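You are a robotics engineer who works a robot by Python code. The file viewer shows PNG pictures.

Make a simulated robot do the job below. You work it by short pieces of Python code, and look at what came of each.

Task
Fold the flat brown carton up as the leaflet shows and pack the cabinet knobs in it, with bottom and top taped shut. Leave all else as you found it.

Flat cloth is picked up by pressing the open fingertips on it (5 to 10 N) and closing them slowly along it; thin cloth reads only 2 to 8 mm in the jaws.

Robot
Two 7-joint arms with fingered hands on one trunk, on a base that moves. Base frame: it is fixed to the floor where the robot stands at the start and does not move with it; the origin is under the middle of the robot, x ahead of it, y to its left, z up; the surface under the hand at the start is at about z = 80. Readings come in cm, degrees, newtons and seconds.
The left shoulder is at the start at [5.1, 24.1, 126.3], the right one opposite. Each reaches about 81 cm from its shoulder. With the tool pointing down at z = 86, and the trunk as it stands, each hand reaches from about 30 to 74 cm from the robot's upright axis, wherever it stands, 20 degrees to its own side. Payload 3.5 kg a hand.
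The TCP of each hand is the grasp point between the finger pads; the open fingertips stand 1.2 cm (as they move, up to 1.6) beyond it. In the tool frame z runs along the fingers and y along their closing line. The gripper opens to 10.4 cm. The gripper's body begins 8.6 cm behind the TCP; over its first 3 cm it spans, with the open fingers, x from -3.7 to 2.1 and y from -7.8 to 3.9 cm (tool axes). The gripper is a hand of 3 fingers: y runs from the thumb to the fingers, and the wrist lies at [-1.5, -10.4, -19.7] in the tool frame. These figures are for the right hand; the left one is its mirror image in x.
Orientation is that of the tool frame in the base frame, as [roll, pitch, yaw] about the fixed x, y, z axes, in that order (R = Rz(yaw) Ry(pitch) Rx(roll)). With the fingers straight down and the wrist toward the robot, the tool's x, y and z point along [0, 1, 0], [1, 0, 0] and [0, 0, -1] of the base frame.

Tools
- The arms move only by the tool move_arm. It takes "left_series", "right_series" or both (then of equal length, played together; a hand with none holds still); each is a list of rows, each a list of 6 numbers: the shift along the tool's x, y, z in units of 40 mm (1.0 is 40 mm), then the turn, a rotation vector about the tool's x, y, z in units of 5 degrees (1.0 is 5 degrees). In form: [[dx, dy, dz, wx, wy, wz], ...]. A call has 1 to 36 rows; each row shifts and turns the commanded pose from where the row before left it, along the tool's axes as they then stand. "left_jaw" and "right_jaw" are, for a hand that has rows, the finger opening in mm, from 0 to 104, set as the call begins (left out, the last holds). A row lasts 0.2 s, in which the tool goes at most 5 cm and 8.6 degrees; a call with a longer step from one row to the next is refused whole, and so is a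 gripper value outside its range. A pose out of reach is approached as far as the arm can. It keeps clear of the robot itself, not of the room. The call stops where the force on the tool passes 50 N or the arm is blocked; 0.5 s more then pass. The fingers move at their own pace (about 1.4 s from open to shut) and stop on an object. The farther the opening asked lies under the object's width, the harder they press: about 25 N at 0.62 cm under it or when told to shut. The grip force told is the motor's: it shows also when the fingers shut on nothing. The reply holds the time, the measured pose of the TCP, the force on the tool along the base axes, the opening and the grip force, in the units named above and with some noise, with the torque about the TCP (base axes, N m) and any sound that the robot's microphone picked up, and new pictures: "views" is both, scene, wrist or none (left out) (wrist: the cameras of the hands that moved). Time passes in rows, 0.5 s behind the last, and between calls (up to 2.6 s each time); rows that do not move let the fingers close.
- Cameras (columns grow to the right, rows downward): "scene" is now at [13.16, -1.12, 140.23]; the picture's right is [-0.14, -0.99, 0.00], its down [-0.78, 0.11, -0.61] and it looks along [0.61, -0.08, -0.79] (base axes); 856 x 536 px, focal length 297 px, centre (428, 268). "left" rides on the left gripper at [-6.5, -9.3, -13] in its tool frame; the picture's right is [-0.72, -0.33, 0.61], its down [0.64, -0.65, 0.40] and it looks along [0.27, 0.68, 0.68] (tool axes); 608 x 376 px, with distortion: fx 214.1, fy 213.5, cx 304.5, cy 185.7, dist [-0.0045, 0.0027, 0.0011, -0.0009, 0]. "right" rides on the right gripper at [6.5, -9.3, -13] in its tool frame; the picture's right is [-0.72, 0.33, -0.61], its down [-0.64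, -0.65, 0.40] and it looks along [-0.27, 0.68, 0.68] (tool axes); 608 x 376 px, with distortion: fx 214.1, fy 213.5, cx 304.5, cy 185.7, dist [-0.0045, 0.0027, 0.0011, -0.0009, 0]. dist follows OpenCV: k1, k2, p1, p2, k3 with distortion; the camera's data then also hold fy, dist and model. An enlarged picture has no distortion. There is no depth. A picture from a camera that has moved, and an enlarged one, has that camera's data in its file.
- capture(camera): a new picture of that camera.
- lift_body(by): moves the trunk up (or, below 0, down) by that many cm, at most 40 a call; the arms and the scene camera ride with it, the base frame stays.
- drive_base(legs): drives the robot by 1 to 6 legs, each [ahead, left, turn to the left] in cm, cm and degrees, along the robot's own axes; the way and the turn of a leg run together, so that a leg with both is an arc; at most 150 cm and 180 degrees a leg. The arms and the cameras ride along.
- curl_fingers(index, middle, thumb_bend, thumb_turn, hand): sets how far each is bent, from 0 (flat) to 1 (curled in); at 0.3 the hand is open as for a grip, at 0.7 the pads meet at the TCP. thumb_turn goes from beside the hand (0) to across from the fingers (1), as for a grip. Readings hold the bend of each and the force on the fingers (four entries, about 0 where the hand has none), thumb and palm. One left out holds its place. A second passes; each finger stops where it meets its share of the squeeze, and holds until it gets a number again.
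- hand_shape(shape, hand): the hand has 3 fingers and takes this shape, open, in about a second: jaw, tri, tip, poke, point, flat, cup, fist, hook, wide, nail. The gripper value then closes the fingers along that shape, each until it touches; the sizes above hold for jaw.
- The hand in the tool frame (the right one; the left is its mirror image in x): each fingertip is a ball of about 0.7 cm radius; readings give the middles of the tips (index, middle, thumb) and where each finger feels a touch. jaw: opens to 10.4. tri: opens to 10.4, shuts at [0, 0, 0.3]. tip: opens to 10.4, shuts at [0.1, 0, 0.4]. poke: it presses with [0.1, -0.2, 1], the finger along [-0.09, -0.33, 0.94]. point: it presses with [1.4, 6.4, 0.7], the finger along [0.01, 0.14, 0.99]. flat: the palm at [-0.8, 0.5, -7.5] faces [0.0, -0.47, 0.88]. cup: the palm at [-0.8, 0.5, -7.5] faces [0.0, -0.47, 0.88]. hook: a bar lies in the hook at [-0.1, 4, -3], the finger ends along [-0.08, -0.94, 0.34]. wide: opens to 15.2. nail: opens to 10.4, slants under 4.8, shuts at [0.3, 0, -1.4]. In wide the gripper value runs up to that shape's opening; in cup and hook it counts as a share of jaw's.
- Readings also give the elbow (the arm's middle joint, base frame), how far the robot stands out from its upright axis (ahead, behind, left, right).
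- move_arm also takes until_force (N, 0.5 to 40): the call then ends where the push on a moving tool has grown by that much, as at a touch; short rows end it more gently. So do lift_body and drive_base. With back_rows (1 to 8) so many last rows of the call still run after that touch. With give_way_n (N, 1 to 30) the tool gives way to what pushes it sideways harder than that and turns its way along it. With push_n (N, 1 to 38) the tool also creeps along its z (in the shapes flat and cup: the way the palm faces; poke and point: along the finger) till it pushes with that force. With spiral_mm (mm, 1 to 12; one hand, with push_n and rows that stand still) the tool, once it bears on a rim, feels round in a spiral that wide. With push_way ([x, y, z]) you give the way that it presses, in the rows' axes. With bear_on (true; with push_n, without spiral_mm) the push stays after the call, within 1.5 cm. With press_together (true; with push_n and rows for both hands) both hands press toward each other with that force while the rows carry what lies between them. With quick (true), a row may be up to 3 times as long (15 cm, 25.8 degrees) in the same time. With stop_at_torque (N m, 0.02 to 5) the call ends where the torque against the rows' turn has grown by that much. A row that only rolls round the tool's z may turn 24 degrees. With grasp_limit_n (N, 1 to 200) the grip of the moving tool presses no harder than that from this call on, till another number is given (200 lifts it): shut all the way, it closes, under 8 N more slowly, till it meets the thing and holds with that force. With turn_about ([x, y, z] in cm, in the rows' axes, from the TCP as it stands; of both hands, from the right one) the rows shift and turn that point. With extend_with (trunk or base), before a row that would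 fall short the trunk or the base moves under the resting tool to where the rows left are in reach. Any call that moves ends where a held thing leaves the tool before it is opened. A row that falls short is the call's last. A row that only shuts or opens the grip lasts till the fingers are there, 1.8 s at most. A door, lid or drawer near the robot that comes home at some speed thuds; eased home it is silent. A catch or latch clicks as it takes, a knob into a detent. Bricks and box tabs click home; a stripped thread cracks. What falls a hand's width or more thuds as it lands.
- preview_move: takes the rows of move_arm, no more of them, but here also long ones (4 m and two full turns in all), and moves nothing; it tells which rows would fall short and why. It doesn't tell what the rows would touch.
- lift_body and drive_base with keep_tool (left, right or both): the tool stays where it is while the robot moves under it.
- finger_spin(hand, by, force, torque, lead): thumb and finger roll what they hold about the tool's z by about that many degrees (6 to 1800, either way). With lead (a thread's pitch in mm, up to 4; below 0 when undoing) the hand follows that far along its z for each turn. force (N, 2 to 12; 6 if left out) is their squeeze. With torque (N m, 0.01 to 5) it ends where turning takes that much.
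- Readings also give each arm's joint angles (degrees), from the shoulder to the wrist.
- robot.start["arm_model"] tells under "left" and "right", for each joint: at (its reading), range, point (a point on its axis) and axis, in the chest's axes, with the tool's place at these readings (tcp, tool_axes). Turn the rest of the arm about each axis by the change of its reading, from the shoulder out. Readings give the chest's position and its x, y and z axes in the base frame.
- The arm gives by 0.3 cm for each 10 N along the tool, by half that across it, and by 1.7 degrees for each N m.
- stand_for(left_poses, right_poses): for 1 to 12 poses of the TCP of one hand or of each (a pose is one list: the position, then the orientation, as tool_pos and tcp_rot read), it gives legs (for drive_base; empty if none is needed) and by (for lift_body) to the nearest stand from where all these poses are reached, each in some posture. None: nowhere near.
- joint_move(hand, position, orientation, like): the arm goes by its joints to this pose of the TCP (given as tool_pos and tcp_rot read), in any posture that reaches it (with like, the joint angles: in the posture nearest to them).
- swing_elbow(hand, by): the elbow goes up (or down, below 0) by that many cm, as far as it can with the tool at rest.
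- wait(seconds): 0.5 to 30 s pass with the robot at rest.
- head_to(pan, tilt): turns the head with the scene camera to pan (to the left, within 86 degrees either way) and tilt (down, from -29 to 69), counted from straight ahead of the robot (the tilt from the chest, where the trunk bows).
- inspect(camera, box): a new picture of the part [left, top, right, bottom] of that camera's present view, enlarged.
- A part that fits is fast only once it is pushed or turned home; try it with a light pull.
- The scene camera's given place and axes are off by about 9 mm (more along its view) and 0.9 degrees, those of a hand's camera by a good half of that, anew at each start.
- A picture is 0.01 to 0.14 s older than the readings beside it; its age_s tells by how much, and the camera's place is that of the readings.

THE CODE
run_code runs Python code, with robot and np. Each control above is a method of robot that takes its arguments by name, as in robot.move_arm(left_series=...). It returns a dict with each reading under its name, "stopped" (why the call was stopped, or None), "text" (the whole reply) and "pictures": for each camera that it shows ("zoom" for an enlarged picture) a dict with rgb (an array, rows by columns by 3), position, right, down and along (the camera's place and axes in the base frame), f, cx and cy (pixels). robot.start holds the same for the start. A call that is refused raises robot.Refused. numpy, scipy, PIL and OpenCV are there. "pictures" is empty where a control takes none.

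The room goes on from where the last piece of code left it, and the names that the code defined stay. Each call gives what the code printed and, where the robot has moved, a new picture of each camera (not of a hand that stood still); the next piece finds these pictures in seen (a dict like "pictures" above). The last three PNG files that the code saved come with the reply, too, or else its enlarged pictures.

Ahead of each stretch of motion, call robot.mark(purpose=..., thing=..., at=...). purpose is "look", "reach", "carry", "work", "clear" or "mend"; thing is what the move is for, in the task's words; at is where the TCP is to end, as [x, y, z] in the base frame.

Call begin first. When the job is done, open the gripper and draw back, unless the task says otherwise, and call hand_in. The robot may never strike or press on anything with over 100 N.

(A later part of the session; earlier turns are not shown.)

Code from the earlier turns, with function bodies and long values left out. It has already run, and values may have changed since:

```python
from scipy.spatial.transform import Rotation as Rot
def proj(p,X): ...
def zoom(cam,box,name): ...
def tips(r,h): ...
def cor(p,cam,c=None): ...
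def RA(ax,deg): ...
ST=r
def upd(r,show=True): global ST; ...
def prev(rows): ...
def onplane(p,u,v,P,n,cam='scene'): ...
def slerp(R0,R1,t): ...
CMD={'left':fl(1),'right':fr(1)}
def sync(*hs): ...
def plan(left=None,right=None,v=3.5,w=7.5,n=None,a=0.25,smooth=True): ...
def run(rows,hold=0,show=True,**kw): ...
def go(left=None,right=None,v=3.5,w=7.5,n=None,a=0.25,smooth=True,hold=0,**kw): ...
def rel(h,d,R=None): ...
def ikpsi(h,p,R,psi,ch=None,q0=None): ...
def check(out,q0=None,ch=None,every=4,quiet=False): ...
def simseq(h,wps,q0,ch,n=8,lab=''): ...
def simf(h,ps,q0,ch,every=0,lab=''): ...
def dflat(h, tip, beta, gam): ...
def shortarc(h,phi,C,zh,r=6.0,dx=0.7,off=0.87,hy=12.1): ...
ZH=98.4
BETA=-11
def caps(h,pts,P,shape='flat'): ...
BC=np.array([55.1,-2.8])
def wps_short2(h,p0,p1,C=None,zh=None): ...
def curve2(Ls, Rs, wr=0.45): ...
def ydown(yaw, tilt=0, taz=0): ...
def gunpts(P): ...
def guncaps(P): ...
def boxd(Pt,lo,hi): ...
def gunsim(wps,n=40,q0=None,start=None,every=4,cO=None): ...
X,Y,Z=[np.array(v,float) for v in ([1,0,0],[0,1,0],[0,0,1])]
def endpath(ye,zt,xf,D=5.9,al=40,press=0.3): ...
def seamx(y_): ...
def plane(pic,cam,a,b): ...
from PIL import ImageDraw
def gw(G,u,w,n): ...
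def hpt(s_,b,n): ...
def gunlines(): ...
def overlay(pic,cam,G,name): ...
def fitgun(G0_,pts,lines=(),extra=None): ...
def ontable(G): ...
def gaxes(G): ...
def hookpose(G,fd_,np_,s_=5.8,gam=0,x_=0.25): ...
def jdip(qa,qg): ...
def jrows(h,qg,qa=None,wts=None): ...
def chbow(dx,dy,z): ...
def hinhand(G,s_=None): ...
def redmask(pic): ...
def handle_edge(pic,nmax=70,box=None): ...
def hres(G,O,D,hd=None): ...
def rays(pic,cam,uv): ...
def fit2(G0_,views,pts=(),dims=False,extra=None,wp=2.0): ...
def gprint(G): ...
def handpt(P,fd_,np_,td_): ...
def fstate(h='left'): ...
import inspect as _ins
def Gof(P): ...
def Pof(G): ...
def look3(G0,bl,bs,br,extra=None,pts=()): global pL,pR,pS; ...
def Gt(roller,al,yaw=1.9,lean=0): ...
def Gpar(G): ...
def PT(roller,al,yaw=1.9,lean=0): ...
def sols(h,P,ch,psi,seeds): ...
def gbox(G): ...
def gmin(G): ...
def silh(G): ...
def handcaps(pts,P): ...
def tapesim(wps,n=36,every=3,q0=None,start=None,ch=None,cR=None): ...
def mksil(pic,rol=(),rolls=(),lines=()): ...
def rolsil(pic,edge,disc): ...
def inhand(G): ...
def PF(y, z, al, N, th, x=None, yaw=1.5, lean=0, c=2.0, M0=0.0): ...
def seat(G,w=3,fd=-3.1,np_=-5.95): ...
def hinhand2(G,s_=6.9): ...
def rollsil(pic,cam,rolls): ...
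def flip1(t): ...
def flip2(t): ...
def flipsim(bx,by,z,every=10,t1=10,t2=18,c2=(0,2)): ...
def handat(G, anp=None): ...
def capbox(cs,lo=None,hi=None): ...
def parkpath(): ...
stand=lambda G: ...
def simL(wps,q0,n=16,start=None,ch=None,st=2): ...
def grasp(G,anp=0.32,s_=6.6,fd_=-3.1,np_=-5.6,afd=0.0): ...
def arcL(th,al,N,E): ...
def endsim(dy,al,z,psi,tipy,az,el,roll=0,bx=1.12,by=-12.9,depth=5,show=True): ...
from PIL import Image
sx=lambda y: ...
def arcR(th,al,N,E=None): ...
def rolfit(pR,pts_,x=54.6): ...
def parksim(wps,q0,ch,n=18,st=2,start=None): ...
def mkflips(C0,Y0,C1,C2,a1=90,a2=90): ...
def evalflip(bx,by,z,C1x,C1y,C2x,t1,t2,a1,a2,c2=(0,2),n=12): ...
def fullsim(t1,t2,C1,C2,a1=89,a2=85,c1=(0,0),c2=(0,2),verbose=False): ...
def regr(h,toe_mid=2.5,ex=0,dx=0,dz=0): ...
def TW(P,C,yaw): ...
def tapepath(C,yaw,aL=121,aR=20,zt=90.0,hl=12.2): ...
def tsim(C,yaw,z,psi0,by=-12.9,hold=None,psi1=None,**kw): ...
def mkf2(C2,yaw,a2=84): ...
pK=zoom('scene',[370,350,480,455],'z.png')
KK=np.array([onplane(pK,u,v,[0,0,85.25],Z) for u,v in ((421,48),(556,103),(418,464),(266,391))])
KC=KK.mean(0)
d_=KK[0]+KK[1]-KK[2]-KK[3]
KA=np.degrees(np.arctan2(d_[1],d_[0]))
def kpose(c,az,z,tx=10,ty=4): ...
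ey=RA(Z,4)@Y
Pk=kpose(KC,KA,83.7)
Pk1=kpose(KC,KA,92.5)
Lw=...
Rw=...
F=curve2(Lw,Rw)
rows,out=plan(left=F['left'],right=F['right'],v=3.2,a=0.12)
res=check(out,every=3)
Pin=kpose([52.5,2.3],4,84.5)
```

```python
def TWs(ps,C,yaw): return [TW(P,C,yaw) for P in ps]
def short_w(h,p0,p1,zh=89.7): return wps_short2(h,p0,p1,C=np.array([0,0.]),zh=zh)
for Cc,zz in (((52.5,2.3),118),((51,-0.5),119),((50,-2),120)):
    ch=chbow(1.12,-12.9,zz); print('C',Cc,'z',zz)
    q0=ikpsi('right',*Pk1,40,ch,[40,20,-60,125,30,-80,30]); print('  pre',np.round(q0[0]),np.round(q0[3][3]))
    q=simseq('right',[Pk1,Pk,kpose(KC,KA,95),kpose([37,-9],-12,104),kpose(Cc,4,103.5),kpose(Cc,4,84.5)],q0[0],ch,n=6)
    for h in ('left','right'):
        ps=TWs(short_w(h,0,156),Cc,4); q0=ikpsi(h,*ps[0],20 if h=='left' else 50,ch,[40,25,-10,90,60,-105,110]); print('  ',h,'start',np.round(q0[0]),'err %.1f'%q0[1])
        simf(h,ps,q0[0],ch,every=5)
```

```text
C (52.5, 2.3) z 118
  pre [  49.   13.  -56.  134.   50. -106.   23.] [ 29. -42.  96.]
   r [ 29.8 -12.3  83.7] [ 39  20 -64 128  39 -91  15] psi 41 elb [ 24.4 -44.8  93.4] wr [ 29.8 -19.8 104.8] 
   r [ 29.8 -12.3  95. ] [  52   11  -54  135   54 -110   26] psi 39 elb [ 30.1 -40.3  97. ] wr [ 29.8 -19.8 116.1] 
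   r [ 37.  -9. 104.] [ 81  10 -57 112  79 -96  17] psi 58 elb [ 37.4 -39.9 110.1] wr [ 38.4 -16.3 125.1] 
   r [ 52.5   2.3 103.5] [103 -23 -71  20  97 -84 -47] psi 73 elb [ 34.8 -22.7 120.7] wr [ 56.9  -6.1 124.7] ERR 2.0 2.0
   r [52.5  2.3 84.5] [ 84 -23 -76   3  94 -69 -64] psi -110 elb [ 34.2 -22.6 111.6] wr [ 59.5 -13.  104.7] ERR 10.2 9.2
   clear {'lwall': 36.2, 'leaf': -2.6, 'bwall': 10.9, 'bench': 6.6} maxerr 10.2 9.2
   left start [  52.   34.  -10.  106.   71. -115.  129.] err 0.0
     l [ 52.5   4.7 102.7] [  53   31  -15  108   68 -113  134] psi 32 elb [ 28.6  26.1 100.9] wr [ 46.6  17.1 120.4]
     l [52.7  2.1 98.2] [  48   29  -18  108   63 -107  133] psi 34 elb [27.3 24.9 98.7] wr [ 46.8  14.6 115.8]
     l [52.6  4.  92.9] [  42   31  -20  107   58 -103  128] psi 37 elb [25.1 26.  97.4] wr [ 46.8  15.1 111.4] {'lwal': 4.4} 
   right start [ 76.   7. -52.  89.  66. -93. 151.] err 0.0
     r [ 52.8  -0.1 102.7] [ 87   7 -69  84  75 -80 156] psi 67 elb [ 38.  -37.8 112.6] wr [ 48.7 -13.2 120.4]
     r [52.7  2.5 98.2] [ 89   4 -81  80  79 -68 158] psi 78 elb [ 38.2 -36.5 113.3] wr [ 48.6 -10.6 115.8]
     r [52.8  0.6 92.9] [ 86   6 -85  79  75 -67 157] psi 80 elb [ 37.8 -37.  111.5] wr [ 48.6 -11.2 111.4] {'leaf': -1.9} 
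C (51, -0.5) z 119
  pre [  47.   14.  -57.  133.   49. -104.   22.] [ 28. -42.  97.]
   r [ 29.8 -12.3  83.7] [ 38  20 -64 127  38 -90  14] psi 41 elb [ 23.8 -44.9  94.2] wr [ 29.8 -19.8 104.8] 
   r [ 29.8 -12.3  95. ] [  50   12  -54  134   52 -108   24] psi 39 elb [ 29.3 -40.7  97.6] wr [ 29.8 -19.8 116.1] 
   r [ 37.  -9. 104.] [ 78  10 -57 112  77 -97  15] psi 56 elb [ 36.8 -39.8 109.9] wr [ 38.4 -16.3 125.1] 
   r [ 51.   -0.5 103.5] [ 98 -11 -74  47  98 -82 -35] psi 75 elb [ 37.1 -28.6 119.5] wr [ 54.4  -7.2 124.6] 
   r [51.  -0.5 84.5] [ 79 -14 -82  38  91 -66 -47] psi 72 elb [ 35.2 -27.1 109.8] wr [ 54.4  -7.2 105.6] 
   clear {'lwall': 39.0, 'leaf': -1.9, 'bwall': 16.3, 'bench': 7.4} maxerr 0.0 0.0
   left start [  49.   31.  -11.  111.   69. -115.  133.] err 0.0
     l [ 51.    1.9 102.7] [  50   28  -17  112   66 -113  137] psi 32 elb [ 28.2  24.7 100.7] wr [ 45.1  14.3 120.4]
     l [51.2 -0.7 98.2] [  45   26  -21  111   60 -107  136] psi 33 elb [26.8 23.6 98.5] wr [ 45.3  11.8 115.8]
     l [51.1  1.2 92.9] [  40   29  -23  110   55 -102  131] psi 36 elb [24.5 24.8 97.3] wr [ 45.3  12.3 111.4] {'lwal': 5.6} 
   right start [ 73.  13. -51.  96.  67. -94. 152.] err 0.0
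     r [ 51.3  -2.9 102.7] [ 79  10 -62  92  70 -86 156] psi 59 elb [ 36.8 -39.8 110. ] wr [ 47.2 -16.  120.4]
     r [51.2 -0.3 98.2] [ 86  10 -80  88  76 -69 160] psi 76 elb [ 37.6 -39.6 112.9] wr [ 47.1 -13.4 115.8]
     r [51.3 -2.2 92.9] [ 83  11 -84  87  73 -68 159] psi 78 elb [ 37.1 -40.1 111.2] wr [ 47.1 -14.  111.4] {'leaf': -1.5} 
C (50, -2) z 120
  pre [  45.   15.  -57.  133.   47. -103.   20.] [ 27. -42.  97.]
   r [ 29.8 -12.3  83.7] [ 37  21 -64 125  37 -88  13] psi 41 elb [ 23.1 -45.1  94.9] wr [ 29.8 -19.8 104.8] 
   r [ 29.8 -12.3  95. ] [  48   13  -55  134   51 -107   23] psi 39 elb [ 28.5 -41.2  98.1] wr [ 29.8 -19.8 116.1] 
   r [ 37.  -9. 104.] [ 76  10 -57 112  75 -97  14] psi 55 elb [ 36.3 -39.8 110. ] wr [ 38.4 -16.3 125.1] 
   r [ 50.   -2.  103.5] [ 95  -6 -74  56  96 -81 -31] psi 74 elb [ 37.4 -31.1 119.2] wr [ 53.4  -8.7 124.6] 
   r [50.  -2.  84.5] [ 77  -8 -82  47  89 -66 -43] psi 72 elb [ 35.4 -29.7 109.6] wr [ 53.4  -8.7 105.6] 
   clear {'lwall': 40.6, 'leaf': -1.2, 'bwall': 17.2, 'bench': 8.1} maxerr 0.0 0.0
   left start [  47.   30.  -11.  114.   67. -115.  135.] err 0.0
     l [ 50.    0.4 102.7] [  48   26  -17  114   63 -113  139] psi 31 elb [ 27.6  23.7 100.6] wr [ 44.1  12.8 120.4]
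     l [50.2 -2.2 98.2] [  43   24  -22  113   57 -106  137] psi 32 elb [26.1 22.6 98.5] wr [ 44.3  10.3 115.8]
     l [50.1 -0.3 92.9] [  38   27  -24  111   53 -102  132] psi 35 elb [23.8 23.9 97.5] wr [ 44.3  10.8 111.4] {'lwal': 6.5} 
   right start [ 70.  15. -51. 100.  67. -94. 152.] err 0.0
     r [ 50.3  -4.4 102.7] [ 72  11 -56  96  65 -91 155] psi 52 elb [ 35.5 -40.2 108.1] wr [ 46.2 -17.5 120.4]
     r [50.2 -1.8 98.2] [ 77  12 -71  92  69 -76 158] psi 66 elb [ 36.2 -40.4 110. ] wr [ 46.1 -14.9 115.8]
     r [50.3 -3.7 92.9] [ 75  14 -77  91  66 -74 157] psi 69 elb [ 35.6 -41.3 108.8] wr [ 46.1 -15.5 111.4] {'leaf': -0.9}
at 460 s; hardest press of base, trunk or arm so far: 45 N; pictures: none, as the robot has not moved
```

```python
def kposeL(c,az,z,tx=10,ty=-4):
    R=ydown(az-90)@Rot.from_rotvec(np.radians([tx,0,0])).as_matrix()@Rot.from_rotvec(np.radians([0,ty,0])).as_matrix()
    return (np.array([c[0],c[1],z]),R)
P=kposeL([0,0],0,0); print('wrist',np.round(P[1]@np.array([1.5,-10.4,-19.7]),1),'cam',np.round(P[1]@np.array([-6.5,-9.3,-13]),1))
Pk=kposeL(KC,KA,83.7); Pk1=kposeL(KC,KA,93)
Rwait=TW(dflat('right',[0.7,-15.2,96.0],-11,5),(52.5,2.3),4)
Lw=[rel('left',[0,0,-0.7]),rel('left',2.4*ey+[0,0,-0.5]),(CMD['left'][0]+3.2*ey+[-9,0,1],RA(Y,-14)@CMD['left'][1]),(np.array([35.5,8.5,94]),RA(Y,-12)@CMD['left'][1]),(np.array([31.5,-3,95]),slerp(CMD['left'][1],Pk1[1],0.6)),Pk1]
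Rw=[rel('right',[0,0,-0.7]),rel('right',-2.4*ey+[0,0,-0.5]),(CMD['right'][0]-2.9*ey+[-.5,0,4],slerp(CMD['right'][1],Rwait[1],0.2)),(CMD['right'][0]-3*ey+[-1.2,0,8],slerp(CMD['right'][1],Rwait[1],0.5)),(Rwait[0]+[0,0,-1.5],slerp(CMD['right'][1],Rwait[1],0.8)),Rwait]
F=curve2(Lw,Rw); rows,out=plan(left=F['left'],right=F['right'],v=3.2,a=0.12); res=check(out,every=3)
BLO=np.array([43,-10.2,80]); BHI=np.array([62,14.6,98.7])
print([capbox(caps('left',x[3],P))[0] for x,P in zip(res['left'],out['left'])])
print([capbox(caps('right',x[3],P))[0] for x,P in zip(res['right'],out['right'])])
q=simseq('left',[Pk1,Pk,kposeL(KC,KA,95),kposeL([37,-8],-12,104),kposeL((52.5,2.3),4,103.5),kposeL((52.5,2.3),4,84.5)],res['left'][-1][0],None,n=6)
simf('right',TWs(short_w('right',0,156),(52.5,2.3),4),res['right'][-1][0],None,every=5)
```

```text
wrist [ 2.9  6.8 21.1] cam [-5.6  6.8 14.8]
l 2 [53.3 10.7 91.8] [  43   24  -13   64   55 -102  101] psi 28 elb [ 25.1  22.7 107.8] wr [ 53.   24.  109.8] 
l 5 [47.7 11.4 92.8] [  24   29   -5   92   59 -100  105] psi 32 elb [ 17.2  25.7 103.9] wr [ 44.4  24.7 110.5] 
l 8 [39.4 10.4 93.7] [  5  32   3 115  61 -99 111] psi 36 elb [  8.8  27.1 102.3] wr [ 35.2  23.7 111.2] 
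l 11 [35.   7.7 94.1] [  -2   29    4  127   58 -102  123] psi 35 elb [  5.5  26.1 101.5] wr [ 30.8  20.5 112. ] 
l 14 [33.9  5.7 94.4] [  -2   25    1  133   52 -108  143] psi 29 elb [  5.5  23.7 100.3] wr [ 29.5  17.1 113.1] 
l 17 [33.1  3.8 94.6] [   0   22   -5  136   48 -114  165] psi 25 elb [ 6.5 22.  99.6] wr [ 29.   13.8 114.2] 
l 20 [32.6  2.  94.8] [   3   14   -8  138   41 -115  172] psi 15 elb [ 7.9 17.9 98.4] wr [ 28.8  10.8 115.6] ERR 3.6 13.7
l 23 [32.2  0.2 94.9] [   5    0  -10  140   27 -115  172] psi 0 elb [ 8.9 10.7 97.7] wr [ 28.4   7.3 117.5] ERR 8.9 30.8
l 26 [31.8 -1.8 95. ] [   8  -10  -17  141   10 -115  172] psi -8 elb [10.4  5.3 98.5] wr [ 27.8   3.1 120.3] ERR 13.6 47.3
l 29 [31.3 -3.9 95. ] [  15  -23  -10  136  -70 -115  152] psi -21 elb [ 13.4  -1.1 101.2] wr [ 31.1   2.7 122.7] ERR 25.5 62.3
l 32 [30.8 -6.2 94.6] [  15  -23  -13  127  -53 -115  172] psi -20 elb [ 13.3  -1.2 101.3] wr [ 33.6  -0.3 120.6] ERR 22.2 57.0
l 35 [30.3 -8.7 94.1] [  20  -23   -9  112  -53 -115  172] psi -20 elb [ 15.9  -1.  102.1] wr [ 39.   -1.7 117.9] ERR 24.6 64.1
l 38 [ 29.9 -11.2  93.3] [  30  -23    2  103  -70 -115  172] psi -22 elb [ 20.2  -0.5 104. ] wr [ 44.2   1.7 118.3] ERR 34.1 69.8
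l 41 [ 29.8 -12.3  93. ] [  35  -23    9  103  -84 -115  172] psi -25 elb [ 22.4  -0.2 105.3] wr [ 45.2   5.5 120.6] ERR 40.4 70.0
left min clearance {'lwall': 6.1, 'leaf': 30.4, 'bwall': 18.7, 'bench': 13.1} max err 40.4 73.2
r 2 [54.5 -5.9 91.8] [ 65  -1 -63  41  79 -76 120] psi 55 elb [ 32.8 -33.8 114.4] wr [ 56.1 -19.1 109.8] 
r 5 [54.3 -6.3 94.7] [ 68   6 -70  53  84 -73 127] psi 63 elb [ 33.4 -37.1 115.4] wr [ 55.1 -19.7 112.6] 
r 8 [53.7 -6.4 98.4] [ 71  11 -73  66  85 -71 134] psi 68 elb [ 33.8 -40.1 116.8] wr [ 53.3 -20.  116.2] 
r 11 [ 53.4  -6.5 100.7] [ 74  15 -76  73  85 -69 139] psi 72 elb [ 34.1 -41.8 118.2] wr [ 52.  -20.3 118.2] 
r 14 [ 53.3  -6.6 101.5] [ 75  15 -76  75  85 -69 140] psi 72 elb [ 34.1 -42.2 118.5] wr [ 51.7 -20.4 119. ] 
r 17 [ 53.3  -6.7 102.1] [ 75  16 -76  76  84 -68 140] psi 72 elb [ 34.1 -42.6 118.7] wr [ 51.4 -20.6 119.6] 
r 20 [ 53.3  -6.8 102.6] [ 75  17 -76  78  84 -68 141] psi 72 elb [ 34.1 -42.9 118.8] wr [ 51.1 -20.7 119.9] 
r 23 [ 53.3  -6.8 103. ] [ 75  17 -75  79  83 -68 142] psi 72 elb [ 34.1 -43.2 118.9] wr [ 50.8 -20.8 120.2] 
r 26 [ 53.3  -6.9 103.3] [ 76  18 -75  80  83 -67 142] psi 72 elb [ 34.  -43.5 119. ] wr [ 50.6 -20.9 120.5] 
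r 29 [ 53.3  -6.9 103.8] [ 76  18 -75  81  82 -67 143] psi 72 elb [ 34.  -43.7 119.1] wr [ 50.3 -21.  120.8] 
r 32 [ 53.3  -6.9 104.2] [ 76  19 -75  82  81 -67 144] psi 72 elb [ 34.  -43.9 119.3] wr [ 50.  -21.  121.2] 
r 35 [ 53.3  -6.9 104.6] [ 76  19 -75  84  81 -66 144] psi 73 elb [ 34.  -44.2 119.4] wr [ 49.7 -21.1 121.5] 
r 38 [ 53.3  -6.9 104.9] [ 76  20 -75  85  80 -66 145] psi 73 elb [ 33.9 -44.4 119.5] wr [ 49.4 -21.2 121.7] 
r 41 [ 53.3  -6.9 105.1] [ 76  20 -75  85  80 -66 145] psi 73 elb [ 33.9 -44.5 119.5] wr [ 49.3 -21.2 121.8] 
right min clearance {'lwall': 48.5, 'leaf': 4.3, 'bwall': 14.0, 'bench': 23.4} max err 0.0 0.0
arm-arm 9.8
[-2.5, -1.8, -0.1, 0.3, 0.5, 0.6, 0.7, 1.0, 1.6, 1.9, 2.8, 3.9, 5.1, 6.3, 7.4, 8.5, 8.6, 8.7, 8.9, 9.1, 9.3, 9.5, 9.7, 10.0, 10.3, 10.7, 11.0, 11.4, 11.5, 11.4, 11.3, 11.2, 11.0, 10.8, 10.4, 9.8, 9.2, 8.7, 8.2, 7.9, 7.6, 7.8]
[-2.8, -2.1, -0.4, -0.2, -0.1, 0.2, 0.5, 0.5, 0.5, 0.5, 0.5, 0.5, 0.5, 0.5, 0.6, 0.6, 0.6, 0.6, 0.6, 0.7, 0.7, 0.7, 0.7, 0.7, 0.7, 0.7, 0.7, 0.7, 0.7, 0.7, 0.7, 0.7, 0.7, 0.7, 0.7, 0.7, 0.7, 0.6, 0.6, 0.6, 0.6, 0.6]
   l [ 29.8 -12.3  83.7] [  26  -23   26  109  -77 -115  172] psi -32 elb [ 18.7   0.6 102.7] wr [ 41.   14.1 112.8] ERR 42.2 54.9
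   l [ 29.8 -12.3  95. ] [  40  -23   14  111 -110 -115  172] psi -27 elb [ 24.3   0.1 106.7] wr [ 43.2   9.2 125.2] ERR 45.0 73.6
   l [ 37.  -8. 104.] [  69  -23   36  122 -141 -115  172] psi -44 elb [ 32.3   1.  117.7] wr [ 36.1  19.3 138.6] ERR 44.0 65.6
   l [ 52.5   2.3 103.5] [104 -23 108  88 -82 -95 172] psi -107 elb [ 34.3   2.  131.6] wr [ 49.2  24.7 125.2] ERR 16.6 42.3
   l [52.5  2.3 84.5] [ 93 -23 141  60 -95 -63 172] psi -138 elb [ 34.1   1.1 125.1] wr [ 54.5   7.6 107. ] ERR 4.3 63.3
   clear {'lwall': 5.2, 'leaf': 32.3, 'bwall': 16.8, 'bench': 15.8} maxerr 46.7 78.6
     r [ 52.8  -0.1 102.7] [ 77   7 -79  75  75 -66 149] psi 73 elb [ 34.9 -37.5 119.6] wr [ 48.7 -13.2 120.4]
     r [52.7  2.5 98.2] [ 74   1 -82  67  72 -61 147] psi 72 elb [ 34.2 -34.6 117.6] wr [ 48.6 -10.6 115.8]
     r [52.8  0.6 92.9] [ 71   1 -85  62  70 -59 145] psi 74 elb [ 33.5 -34.3 115.9] wr [ 48.6 -11.2 111.4] {'leaf': 5.8}
at 460 s; hardest press of base, trunk or arm so far: 45 N; pictures: none, as the robot has not moved
```

```python
def kposeL(c,az,z,tx=10,ty=-4):
    R=ydown(az+90)@Rot.from_rotvec(np.radians([tx,0,0])).as_matrix()@Rot.from_rotvec(np.radians([0,ty,0])).as_matrix()
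    return (np.array([c[0],c[1],z]),R)
for tx,ty in ((22,-4),(30,-6)):
    P=kposeL([0,0],0,0,tx,ty); print('wrist',np.round(P[1]@np.array([1.5,-10.4,-19.7]),1),'cam',np.round(P[1]@np.array([-6.5,-9.3,-13]),1))
for tx,ty in ((12,-4),(20,0)):
    Pk=kposeL(KC,KA,83.7,tx,ty); Pk1=kposeL(KC,KA,93,tx,ty)
    Lw=[CMD['left'],rel('left',2.4*ey+[0,0,-0.5]),(CMD['left'][0]+3.2*ey+[-9,0,1],RA(Y,-14)@CMD['left'][1]),(np.array([35.5,8.5,94]),RA(Y,-12)@CMD['left'][1]),Pk1]
    simseq('left',Lw+[Pk,kposeL(KC,KA,95,tx,ty),kposeL([37,-8],-12,104,tx,ty),kposeL((52.5,2.3),4,103.5,tx,ty),kposeL((52.5,2.3),4,84.5,tx,ty)],None,None,n=8)
```

```text
wrist [-2.9 -2.3 22. ] cam [ 5.6 -3.6 15.9]
wrist [-3.6  0.7 22. ] cam [ 5.1 -1.2 16.4]
   l [53.4 10.7 91.8] [  43   23  -13   63   55 -102  101] psi 28 elb [ 25.3  22.6 107.9] wr [ 53.1  24.  109.8] 
   l [44.3 11.5 93.3] [ 14  31   0 103  59 -98 106] psi 34 elb [ 12.9  26.6 102.8] wr [ 39.7  24.8 110.7] 
   l [35.5  8.5 94. ] [  -2   31    5  124   60 -100  115] psi 36 elb [  5.7  26.7 101.8] wr [ 31.5  21.8 111.5] 
   l [ 29.8 -12.3  93. ] [  63    4  -94  114   54 -115  172] psi 67 elb [ 31.5  10.3 112.1] wr [ 24.8 -16.8 114.3] ERR 2.8 8.7
   l [ 29.8 -12.3  83.7] [  54    4 -100  102   40 -112  170] psi 64 elb [ 28.5  10.7 108. ] wr [ 24.8 -16.9 105. ] 
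   l [ 29.8 -12.3  95. ] [  71    3  -96  116   62 -115  172] psi 74 elb [ 33.3   9.8 115.6] wr [ 24.6 -16.8 116.6] ERR 1.9 10.6
   l [ 37.  -8. 104.] [  87   12  -88  114   80 -115  172] psi 84 elb [ 35.5  14.6 124.3] wr [ 32.8 -13.3 125.6] ERR 1.3 8.5
   l [ 52.5   2.3 103.5] [  90   21  -90   84   73 -110  156] psi 89 elb [ 34.7  19.4 125.8] wr [ 50.1  -4.  124.8] 
   l [52.5  2.3 84.5] [ 73  14 -99  66  61 -90 154] psi 91 elb [ 33.3  15.7 116.4] wr [ 50.1  -4.  105.8] 
   clear {'lwall': 6.5, 'leaf': 17.4, 'bwall': 18.7, 'bench': 15.2} maxerr 4.3 12.8
   l [53.4 10.7 91.8] [  43   23  -13   63   55 -102  101] psi 28 elb [ 25.3  22.6 107.9] wr [ 53.1  24.  109.8] 
   l [44.3 11.5 93.3] [ 14  31   0 103  59 -98 106] psi 34 elb [ 12.9  26.6 102.8] wr [ 39.7  24.8 110.7] 
   l [35.5  8.5 94. ] [  -2   31    5  124   60 -100  115] psi 36 elb [  5.7  26.7 101.8] wr [ 31.5  21.8 111.5] 
   l [ 29.8 -12.3  93. ] [  65    9  -91  115   59 -114  172] psi 69 elb [ 32.   12.9 113. ] wr [ 27.2 -14.6 115.1] 
   l [ 29.8 -12.3  83.7] [  58    9  -99  104   48 -103  167] psi 69 elb [ 29.7  13.  109.5] wr [ 27.2 -14.6 105.8] 
   l [ 29.8 -12.3  95. ] [  64    8  -87  117   60 -115  172] psi 66 elb [ 31.9  12.8 112.9] wr [ 27.3 -14.5 117.1] ERR 1.2 3.2
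   l [ 37.  -8. 104.] [  80   16  -79  114   78 -115  172] psi 75 elb [ 34.6  16.9 121. ] wr [ 35.  -10.6 126.1] ERR 1.2 3.4
   l [ 52.5   2.3 103.5] [  87   25  -83   83   74 -108  150] psi 82 elb [ 34.   21.2 124.4] wr [ 51.2  -0.9 125.6] 
   l [52.5  2.3 84.5] [ 70  18 -91  66  62 -87 147] psi 85 elb [ 32.5  17.9 115.6] wr [ 51.2  -0.9 106.6] 
   clear {'lwall': 6.5, 'leaf': 18.5, 'bwall': 18.7, 'bench': 15.3} maxerr 1.3 3.7
at 460 s; hardest press of base, trunk or arm so far: 45 N; pictures: none, as the robot has not moved
```

```python
for zz in (128,132,136):
  ch=chbow(1.12,-12.9,zz)
  for tx,ty,dz in ((15,0,0),(18,0,0),(15,10,0),(15,-10,0)):
    o=[]
    for z_ in (83.7,92):
        P=kposeL(KC,KA,z_,tx,ty); best=None
        for psi in (50,65,80,95,110):
            q,e,ea,pts=ikpsi('left',*P,psi,ch,[60,9,-95,105,50,-100,160]); m=min(115+q[5],172-q[6],q[1]+23,q[2]+147)
            if e<.1 and (best is None or m>best[0]): best=(round(m),psi,np.round(q).astype(int).tolist())
        o.append(best)
    print(zz,tx,ty,o)
```

```text
128 15 0 [(5, 65, [55, 6, -98, 102, 45, -109, 167]), None]
128 18 0 [(6, 65, [55, 8, -97, 104, 45, -107, 166]), None]
128 15 10 [(8, 80, [66, 1, -106, 95, 63, -101, 164]), (3, 80, [74, 3, -99, 105, 73, -109, 169])]
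128 15 -10 [(0, 110, [50, 8, -98, 107, 32, -111, 172]), None]
132 15 0 [(8, 65, [51, 5, -100, 94, 41, -103, 164]), (0, 110, [64, 5, -100, 107, 55, -109, 172])]
132 18 0 [(9, 65, [51, 7, -99, 96, 41, -101, 163]), (3, 65, [57, 8, -93, 108, 49, -112, 167])]
132 15 10 [(12, 80, [62, 0, -109, 87, 60, -96, 160]), (7, 80, [69, 3, -102, 99, 68, -105, 165])]
132 15 -10 [(7, 50, [39, 8, -92, 100, 20, -108, 163]), None]
136 15 0 [(13, 50, [37, 4, -89, 85, 25, -102, 151]), (6, 65, [53, 6, -96, 100, 44, -109, 164])]
136 18 0 [(15, 50, [37, 6, -88, 87, 26, -100, 151]), (8, 65, [53, 8, -96, 102, 45, -106, 164])]
136 15 10 [(17, 65, [48, 0, -98, 77, 45, -98, 150]), (11, 80, [64, 2, -105, 93, 63, -101, 161])]
136 15 -10 [(11, 50, [36, 7, -93, 91, 18, -100, 161]), (0, 110, [51, 8, -99, 106, 35, -109, 172])]
at 460 s; hardest press of base, trunk or arm so far: 45 N; pictures: none, as the robot has not moved
```

```python
Lw=[rel('left',[0,0,-0.7]),rel('left',1.3*ey+[0,0,-0.75]),rel('left',2.9*ey+[-0.5,0,0])]
Rw=[rel('right',[0,0,-0.7]),rel('right',-1.3*ey+[0,0,-0.75]),rel('right',-3.0*ey+[-1.5,0,0.5])]
F=curve2(Lw,Rw); rows,out=plan(left=F['left'],right=F['right'],n=7,a=0.3); res=check(out,every=7)
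robot.mark(purpose='clear',thing='carton',at=[53,11.7,99])
r=run(rows,show=False)
r=upd(robot.lift_body(by=7.0)); sync()
pC=zoom('scene',[260,215,460,345],'z.png')
```

```text
l 6 [52.8 11.2 92.3] [  42   24  -12   65   56 -104  102] psi 28 elb [ 24.8  23.1 107.7] wr [ 52.6  24.5 110.3] 
left min clearance {'lwall': 7.5, 'leaf': 52.8, 'bwall': 18.7, 'bench': 20.6} max err 0.0 0.0
r 6 [53.1 -6.5 92.8] [ 66   5 -70  52  84 -74 126] psi 63 elb [ 33.  -36.9 114.5] wr [ 54.7 -19.7 110.8] 
right min clearance {'lwall': 48.5, 'leaf': 3.6, 'bwall': 14.1, 'bench': 23.3} max err 0.0 0.0
arm-arm 26.3
t 463.3 stopped: None
  L [52.82, 11.32, 99.15] [-115.5, -6.8, -176.1] F [0.3, -0.1, 0.6] M [-0.03, 0.01, 0.01] gap 0.0 grip 0.0 ff [0.0, 0.0, 0.0, 0.0, 0.0, 0.1] 
     q [42.5, 18.7, -3.7, 59.8, 45.2, -106.3, 95.8] elb [24.79, 20.62, 114.97]
  R [53.23, -6.52, 99.64] [-115.5, 7.1, 4.3] F [-0.6, -0.1, -0.5] M [-0.01, 0.0, 0.0] gap 9.59 grip 0.0 ff [0.0, 0.0, 0.0, 0.0, 0.0, 0.0] 
     q [55.0, -6.2, -34.4, 44.5, 51.1, -87.7, 116.0] elb [29.78, -31.93, 118.73]
  chest [2.41, -12.95, 135.01] [0.9991, 0.0037, -0.0415] out [63.0, 24.0, 42.3, 29.9] base [1.12, -12.91, 0.0]
  >> hardest press of base, trunk or arm so far: 45 N
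  >> stops so far: 1
at 463 s; hardest press of base, trunk or arm so far: 45 N; pictures: scene, right, left, z.png
```

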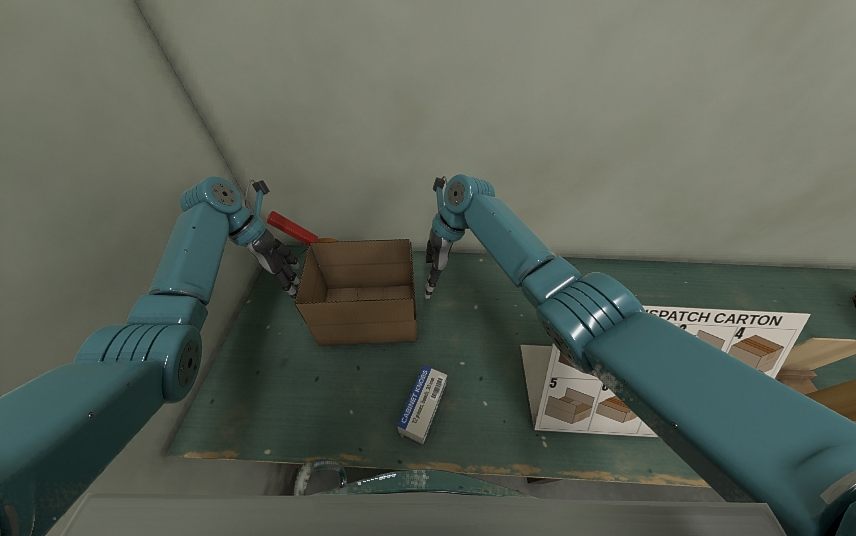

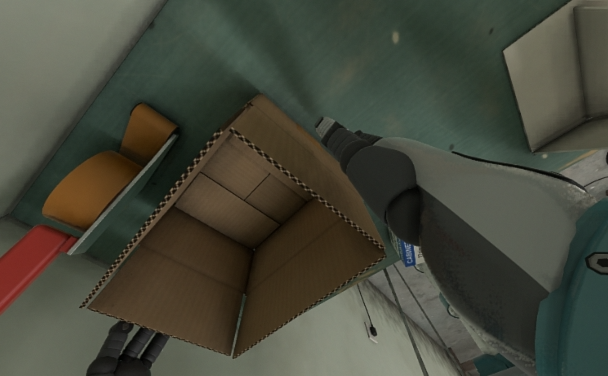

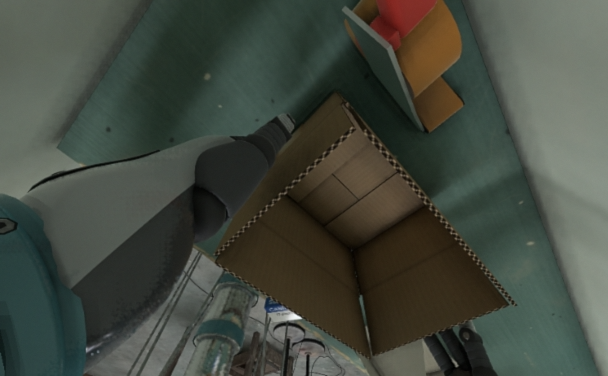

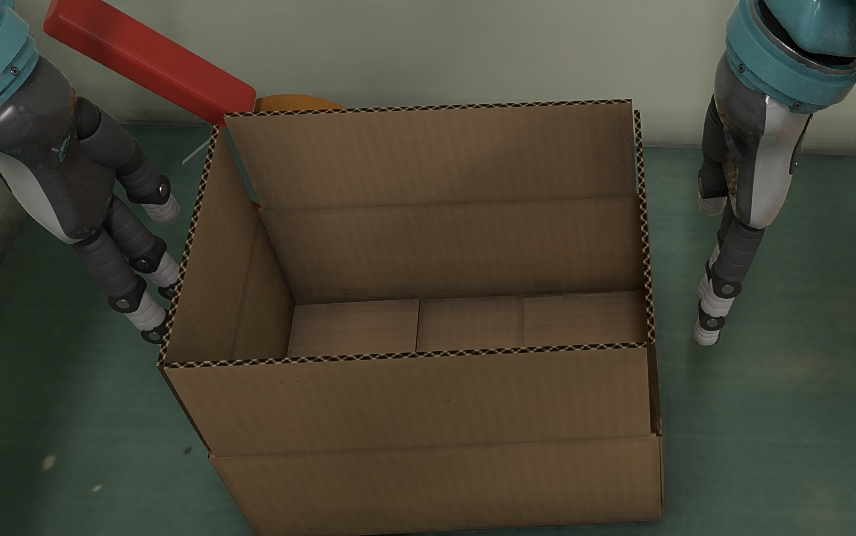

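```python
K={nm:onplane(pC,u,v,[0,0,z],Z) for nm,(u,v,z) in dict(fl=(226,115,98.7),fr=(632,100,98.7),nl=(164,366,98.7),nr=(648,344,98.7),cl=(209,456,90),cr=(660,434,90),br=(663,520,80),fcl=(262,209,90),fcr=(636,197,90),sl=(217,126,98.3),sr=(638,111,98.3)).items()}
for k_,v in K.items(): print(k_,np.round(v,2))
CC=np.mean([K[x] for x in ('fl','fr','nl','nr')],axis=0)[:2]; d_=K['nl']+K['fl']-K['nr']-K['fr']; CY=np.degrees(np.arctan2(-d_[0],d_[1])); print(CC,CY)
tx,ty=16,0
Pk=kposeL(KC,KA,83.7,tx,ty); Pk1=kposeL(KC,KA,91,tx,ty)
Lw=[(CMD['left'][0]+[-8,0.3,-0.5],RA(Y,-10)@CMD['left'][1]),(np.array([36.5,8.5,97]),RA(Y,-6)@slerp(CMD['left'][1],Pk1[1],0.12)),(np.array([32,-2,95]),slerp(CMD['left'][1],Pk1[1],0.55)),Pk1]
rows,out=plan(left=Lw,v=3.5,a=0.15); res=check(out,every=2)
BLO=np.array([43,-10.2,80]); BHI=np.array([62,14.6,98.7])
print([capbox(caps('left',x[3],P))[0] for x,P in zip(res['left'],out['left'])])
simseq('left',[Pk1,Pk,kposeL(KC+[0.5,1,0],KA+3,92,tx,ty),kposeL([36,-7],-10,104,tx,ty),kposeL(CC,CY,103.5,tx,ty),kposeL(CC,CY,84.5,tx,ty)],res['left'][-1][0],None,n=8)
o=prev(rows)
```

```text
fl [60.75 15.27 98.7 ]
fr [62.63 -8.06 98.7 ]
nl [43.78 13.81 98.7 ]
nr [45.64 -9.81 98.7 ]
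cl [43.52 14.18 90.  ]
cr [ 45.43 -10.26  90.  ]
br [ 45.05 -10.27  80.  ]
fcl [60.89 15.58 90.  ]
fcr [62.51 -8.01 90.  ]
sl [60.24 15.77 98.3 ]
sr [62.13 -8.43 98.3 ]
[53.2  2.8] 4.556778082380985
l 1 [49.6 11.6 99. ] [  32   20    0   76   47 -107   98] psi 19 elb [ 20.8  21.6 111.8] wr [ 48.1  24.9 117. ] 
l 3 [43.8 11.6 98.5] [  16   21    5   97   50 -106  100] psi 22 elb [ 13.8  22.4 108.5] wr [ 40.6  24.7 116.4] 
l 5 [37.6  9.3 97.3] [   6   21    4  111   47 -109  105] psi 24 elb [  8.8  22.  107. ] wr [ 35.2  21.2 116.1] 
l 7 [34.6  5.8 96.4] [   3   20   -5  119   38 -111  109] psi 23 elb [  7.7  21.  106.5] wr [ 33.1  15.2 116.6] 
l 9 [32.8  1.  95.6] [   8   20  -22  122   29 -114  119] psi 24 elb [  9.5  20.3 106.5] wr [ 31.9   7.2 117.1] 
l 11 [31.6 -3.6 94.6] [  20   23  -47  120   29 -114  135] psi 35 elb [ 15.   21.  108.3] wr [ 30.6  -0.6 116.7] 
l 13 [30.5 -7.9 93. ] [  35   19  -70  113   31 -114  148] psi 45 elb [ 20.9  18.2 110.6] wr [ 28.6  -8.2 115.3] 
l 15 [ 29.9 -11.7  91.3] [  44    9  -86  103   35 -114  156] psi 53 elb [ 24.7  13.  112.5] wr [ 26.9 -14.9 113.3] 
l 16 [ 29.8 -12.3  91. ] [  45    7  -87  101   35 -114  156] psi 53 elb [ 24.9  11.9 112.7] wr [ 26.7 -16.  112.8] 
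left min clearance {'lwall': 7.3, 'leaf': 19.6, 'bwall': 20.8, 'bench': 21.2} max err 0.0 0.0
[1.1, 1.3, 1.3, 1.4, 1.6, 1.3, 2.0, 3.0, 3.7, 4.2, 4.6, 4.9, 5.2, 5.5, 5.7, 5.8, 5.8]
   l [ 29.8 -12.3  83.7] [  41    5  -92   88   30 -102  154] psi 54 elb [ 23.2  11.2 111.2] wr [ 26.7 -16.  105.5] 
   l [ 30.3 -11.3  92. ] [  48    8  -88  103   39 -114  161] psi 57 elb [ 26.1  12.8 113.9] wr [ 27.4 -15.2 113.8] 
   l [ 36.  -7. 104.] [  70   16  -85  110   66 -115  171] psi 73 elb [ 31.9  16.6 123.7] wr [ 33.8 -11.2 125.8] ERR 0.8 2.2
   l [ 53.2   2.8 103.5] [  78   19  -84   72   65 -104  146] psi 81 elb [ 32.9  18.3 127.7] wr [ 52.1  -1.9 125.3] 
   l [53.2  2.8 84.5] [ 62   3 -91  34  57 -78 135] psi 83 elb [ 30.3   9.9 119.4] wr [ 52.1  -1.9 106.3] 
   clear {'lwall': 12.9, 'leaf': 17.5, 'bwall': 18.8, 'bench': 19.3} maxerr 0.8 2.2
every row is in reach
left fingertips at the last pose, as now bent (base frame): [[34.5, -3.9, 90.6], [32.9, -2.0, 90.0], [36.2, -7.7, 94.1]]
at 463 s; hardest press of base, trunk or arm so far: 45 N; pictures: scene
```

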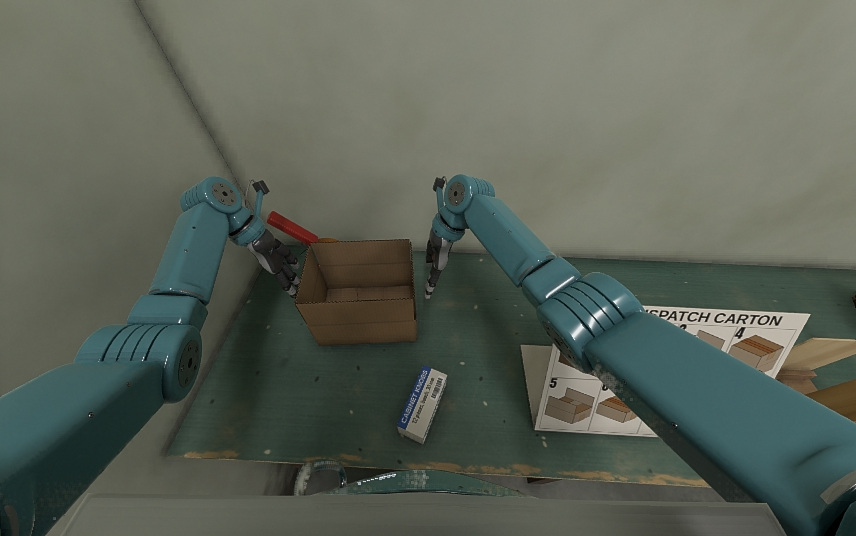

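```python
robot.mark(purpose='reach',thing='cabinet knobs',at=[float(x) for x in np.round(Pk[0],1)])
r=run(rows,show=False); print(r['stopped'],r['left_joint angles'],r['left_tool_pos'])
r=upd(robot.hand_shape(shape='jaw',hand='left'))
print(np.round(tips(ST,'left'),2))
o=robot.capture(camera='left'); pL=o['pictures']['left']
im=Image.fromarray(np.asarray(pL['rgb']).astype('uint8')).resize((1216,752),Image.LANCZOS); d=ImageDraw.Draw(im)
d.line([tuple(2*proj(cor(pL,'left'),x)) for x in list(KK)+[KK[0]]],fill=(0,255,0)); im.save('zl.png')
```

```text
None [43.7, 6.6, -85.4, 100.5, 33.4, -115.0, 154.6] [30.03, -12.34, 91.28]
t 468.1 stopped: None
  L [30.02, -12.33, 91.25] [-163.9, -0.3, 158.0] F [0.2, -0.1, 0.1] M [-0.01, 0.01, 0.02] gap 9.9 grip 0.0 ff [0.0, 0.0, 0.1, 0.0, 0.0, 0.1] 
     q [43.7, 6.6, -85.5, 100.4, 33.2, -115.1, 154.6] elb [24.34, 11.92, 112.55]
  R [53.21, -6.59, 99.83] [-115.6, 7.0, 4.3] F [0.8, -0.7, -0.3] M [0.0, -0.01, 0.03] gap 9.59 grip 0.0 ff [0.0, 0.0, 0.0, 0.0, 0.1, 0.0] 
     q [55.2, -6.2, -34.5, 44.4, 51.2, -87.7, 116.0] elb [29.75, -31.98, 118.91]
  chest [2.37, -12.96, 135.01] [0.9991, 0.0037, -0.0412] out [63.1, 24.0, 30.7, 29.9] base [1.12, -12.91, 0.0]
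  >> hardest press of base, trunk or arm so far: 45 N
  >> stops so far: 1
[[ 32.59  -7.52  89.33]
 [ 31.37  -6.12  89.15]
 [ 28.93 -17.34  92.34]]
at 468 s; hardest press of base, trunk or arm so far: 45 N; pictures: scene, left, zl.png
```

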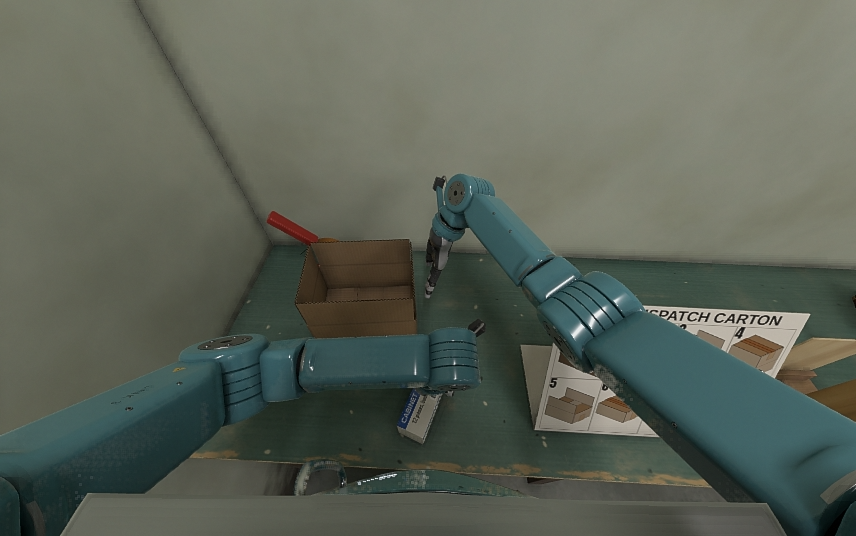

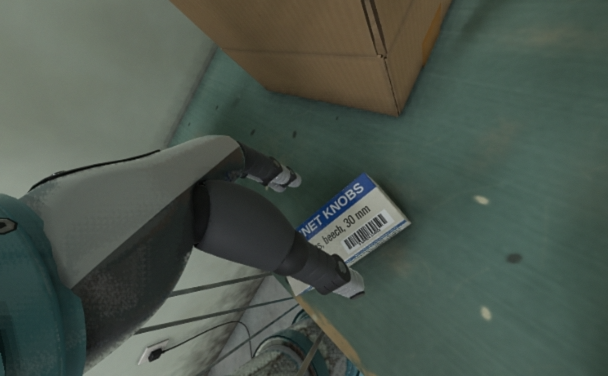

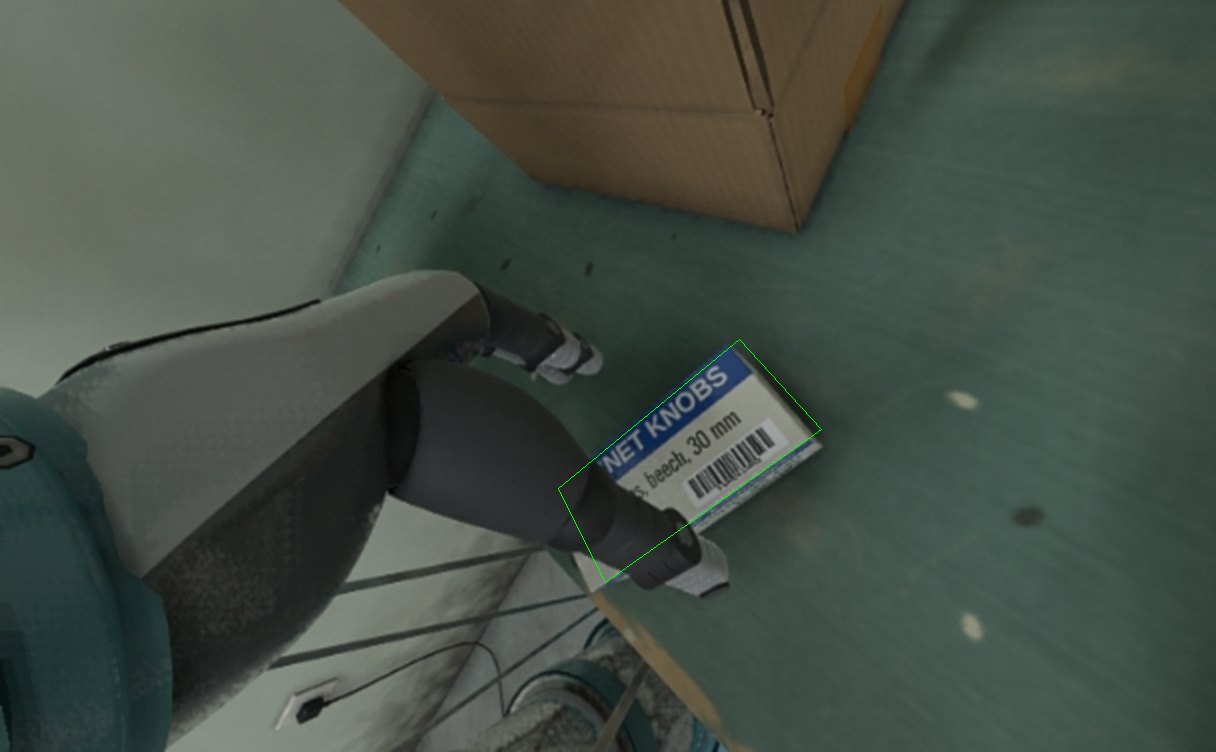

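```python
KC2=KC+RA(Z,KA)@np.array([-0.5,0.1,0]); Pk=kposeL(KC2,KA,83.45,tx,ty)
r=go(left=[Pk],v=2.2,left_jaw=86,show=False); print(r['stopped'],r['left_ft_force'],np.round(tips(ST,'left'),2))
r=run({'left':[[0]*6]},left_jaw=40,grasp_limit_n=18,hold=1)
print(np.round(tips(ST,'left'),2))
```

```text
None [0.4, -0.1, -0.2] [[ 31.56  -8.12  81.65]
 [ 30.02  -7.26  81.75]
 [ 27.45 -16.57  84.75]]
t 471.2 stopped: None
  L [29.4, -11.98, 83.61] [-164.1, -0.1, 158.0] F [0.9, -0.3, 2.4] M [0.13, -0.02, 0.01] gap 5.99 grip 17.6 ff [3.4, 11.0, 0.0, 0.0, 14.1, 0.0] 
     q [39.3, 5.9, -90.5, 88.3, 27.9, -102.7, 153.0] elb [22.48, 11.26, 110.75]
  R [53.21, -6.58, 99.83] [-115.6, 7.0, 4.3] F [0.2, 0.0, -0.1] M [0.0, 0.03, -0.01] gap 9.59 grip 0.0 ff [0.1, 0.0, 0.2, 0.1, 0.0, 0.1] 
     q [55.2, -6.2, -34.5, 44.2, 51.2, -87.6, 115.9] elb [29.92, -32.22, 118.81]
  chest [2.31, -12.8, 134.96] [0.9992, 0.0037, -0.0409] out [63.1, 24.0, 30.5, 29.9] base [1.12, -12.91, 0.0]
  >> left_mean force: [0.06, -0.35, 0.66]
  >> left_touch: [[-0.53, 3.27, 0.66], [1.1, 3.11, 0.51], [-0.13, -2.66, 0.14]]
  >> right_mean force: [-0.19, -0.08, 0.1]
  >> left joints allow a turn about the tool's z of: [360.0, -50.0]
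  >> hardest press of base, trunk or arm so far: 45 N
  >> stops so far: 1
[[ 31.27  -8.98  81.92]
 [ 29.62  -8.49  82.28]
 [ 28.34 -14.83  84.15]]
at 471 s; hardest press of base, trunk or arm so far: 45 N; pictures: scene, left
```

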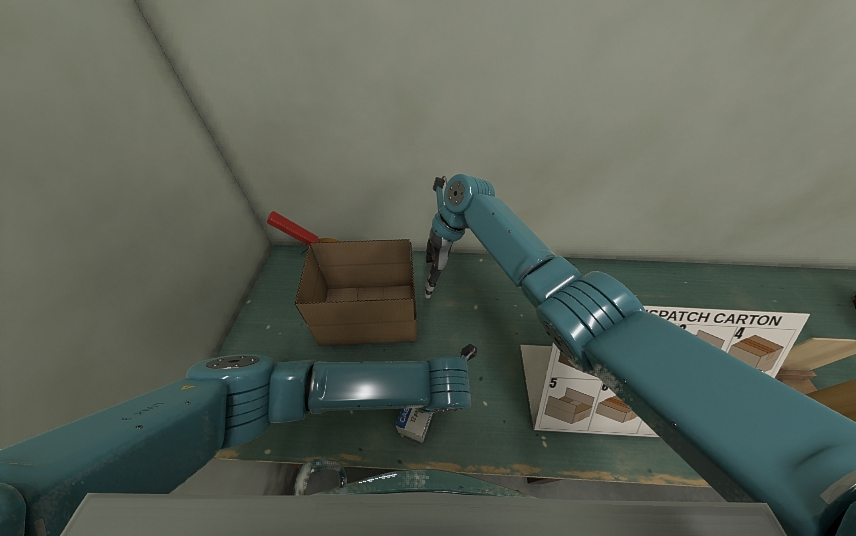

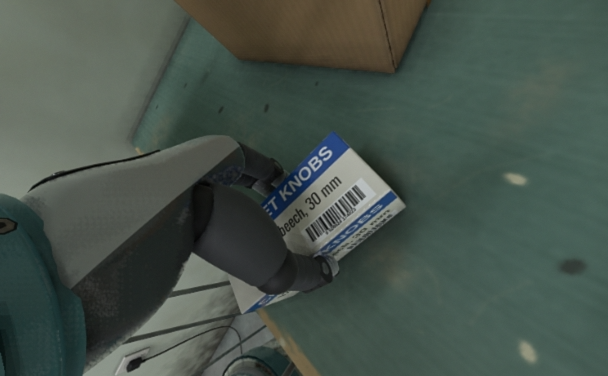

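```python
Pin=kposeL(CC,CY,84.3,tx,ty)
robot.mark(purpose='carry',thing='cabinet knobs',at=[float(x) for x in np.round(Pin[0],1)])
Pa=kposeL(KC2+[0.5,1.5,0],KA+4,88.5,tx,ty)
r=go(left=[rel('left',[0,0,2]),Pa],v=1.6,hold=2)
```

```text
t 472.8 stopped: None
  L [29.93, -10.48, 88.63] [-164.1, -0.1, 162.0] F [0.2, 0.0, -1.9] M [0.01, 0.01, 0.0] gap 5.87 grip 17.7 ff [3.0, 10.2, 0.0, 0.0, 13.0, 0.0] 
     q [40.6, 9.4, -85.1, 98.9, 30.7, -112.0, 155.9] elb [23.38, 13.17, 111.51]
  R [53.22, -6.59, 99.83] [-115.6, 7.0, 4.3] F [-0.4, -0.2, 0.1] M [-0.02, 0.0, 0.03] gap 9.59 grip 0.0 ff [0.1, 0.1, 0.1, 0.1, 0.0, 0.0] 
     q [55.2, -6.2, -34.5, 44.2, 51.2, -87.6, 115.9] elb [29.92, -32.22, 118.81]
  chest [2.32, -12.8, 134.95] [0.9992, 0.0037, -0.041] out [63.1, 24.0, 31.3, 29.9] base [1.12, -12.91, 0.0]
  >> left_mean force: [0.11, -0.15, -1.71]
  >> left_touch: [[-0.65, 3.23, 0.67], [1.13, 3.06, 0.5], [-0.12, -2.61, 0.2]]
  >> right_mean force: [0.33, 0.13, -0.11]
  >> left joints allow a turn about the tool's z of: [360.0, -20.0]
  >> hardest press of base, trunk or arm so far: 45 N
  >> stops so far: 1
at 473 s; hardest press of base, trunk or arm so far: 45 N; pictures: scene, left
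```

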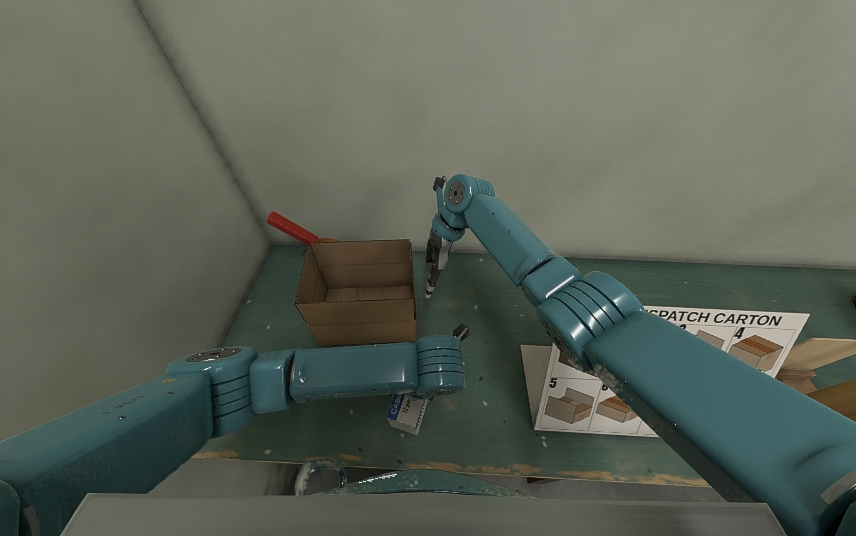

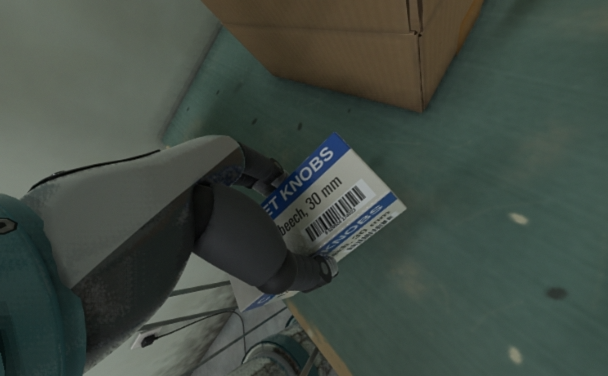

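```python
pL=zoom('left',[210,110,430,330],'zl.png')
```

```text
at 473 s; hardest press of base, trunk or arm so far: 45 N; pictures: zl.png
```

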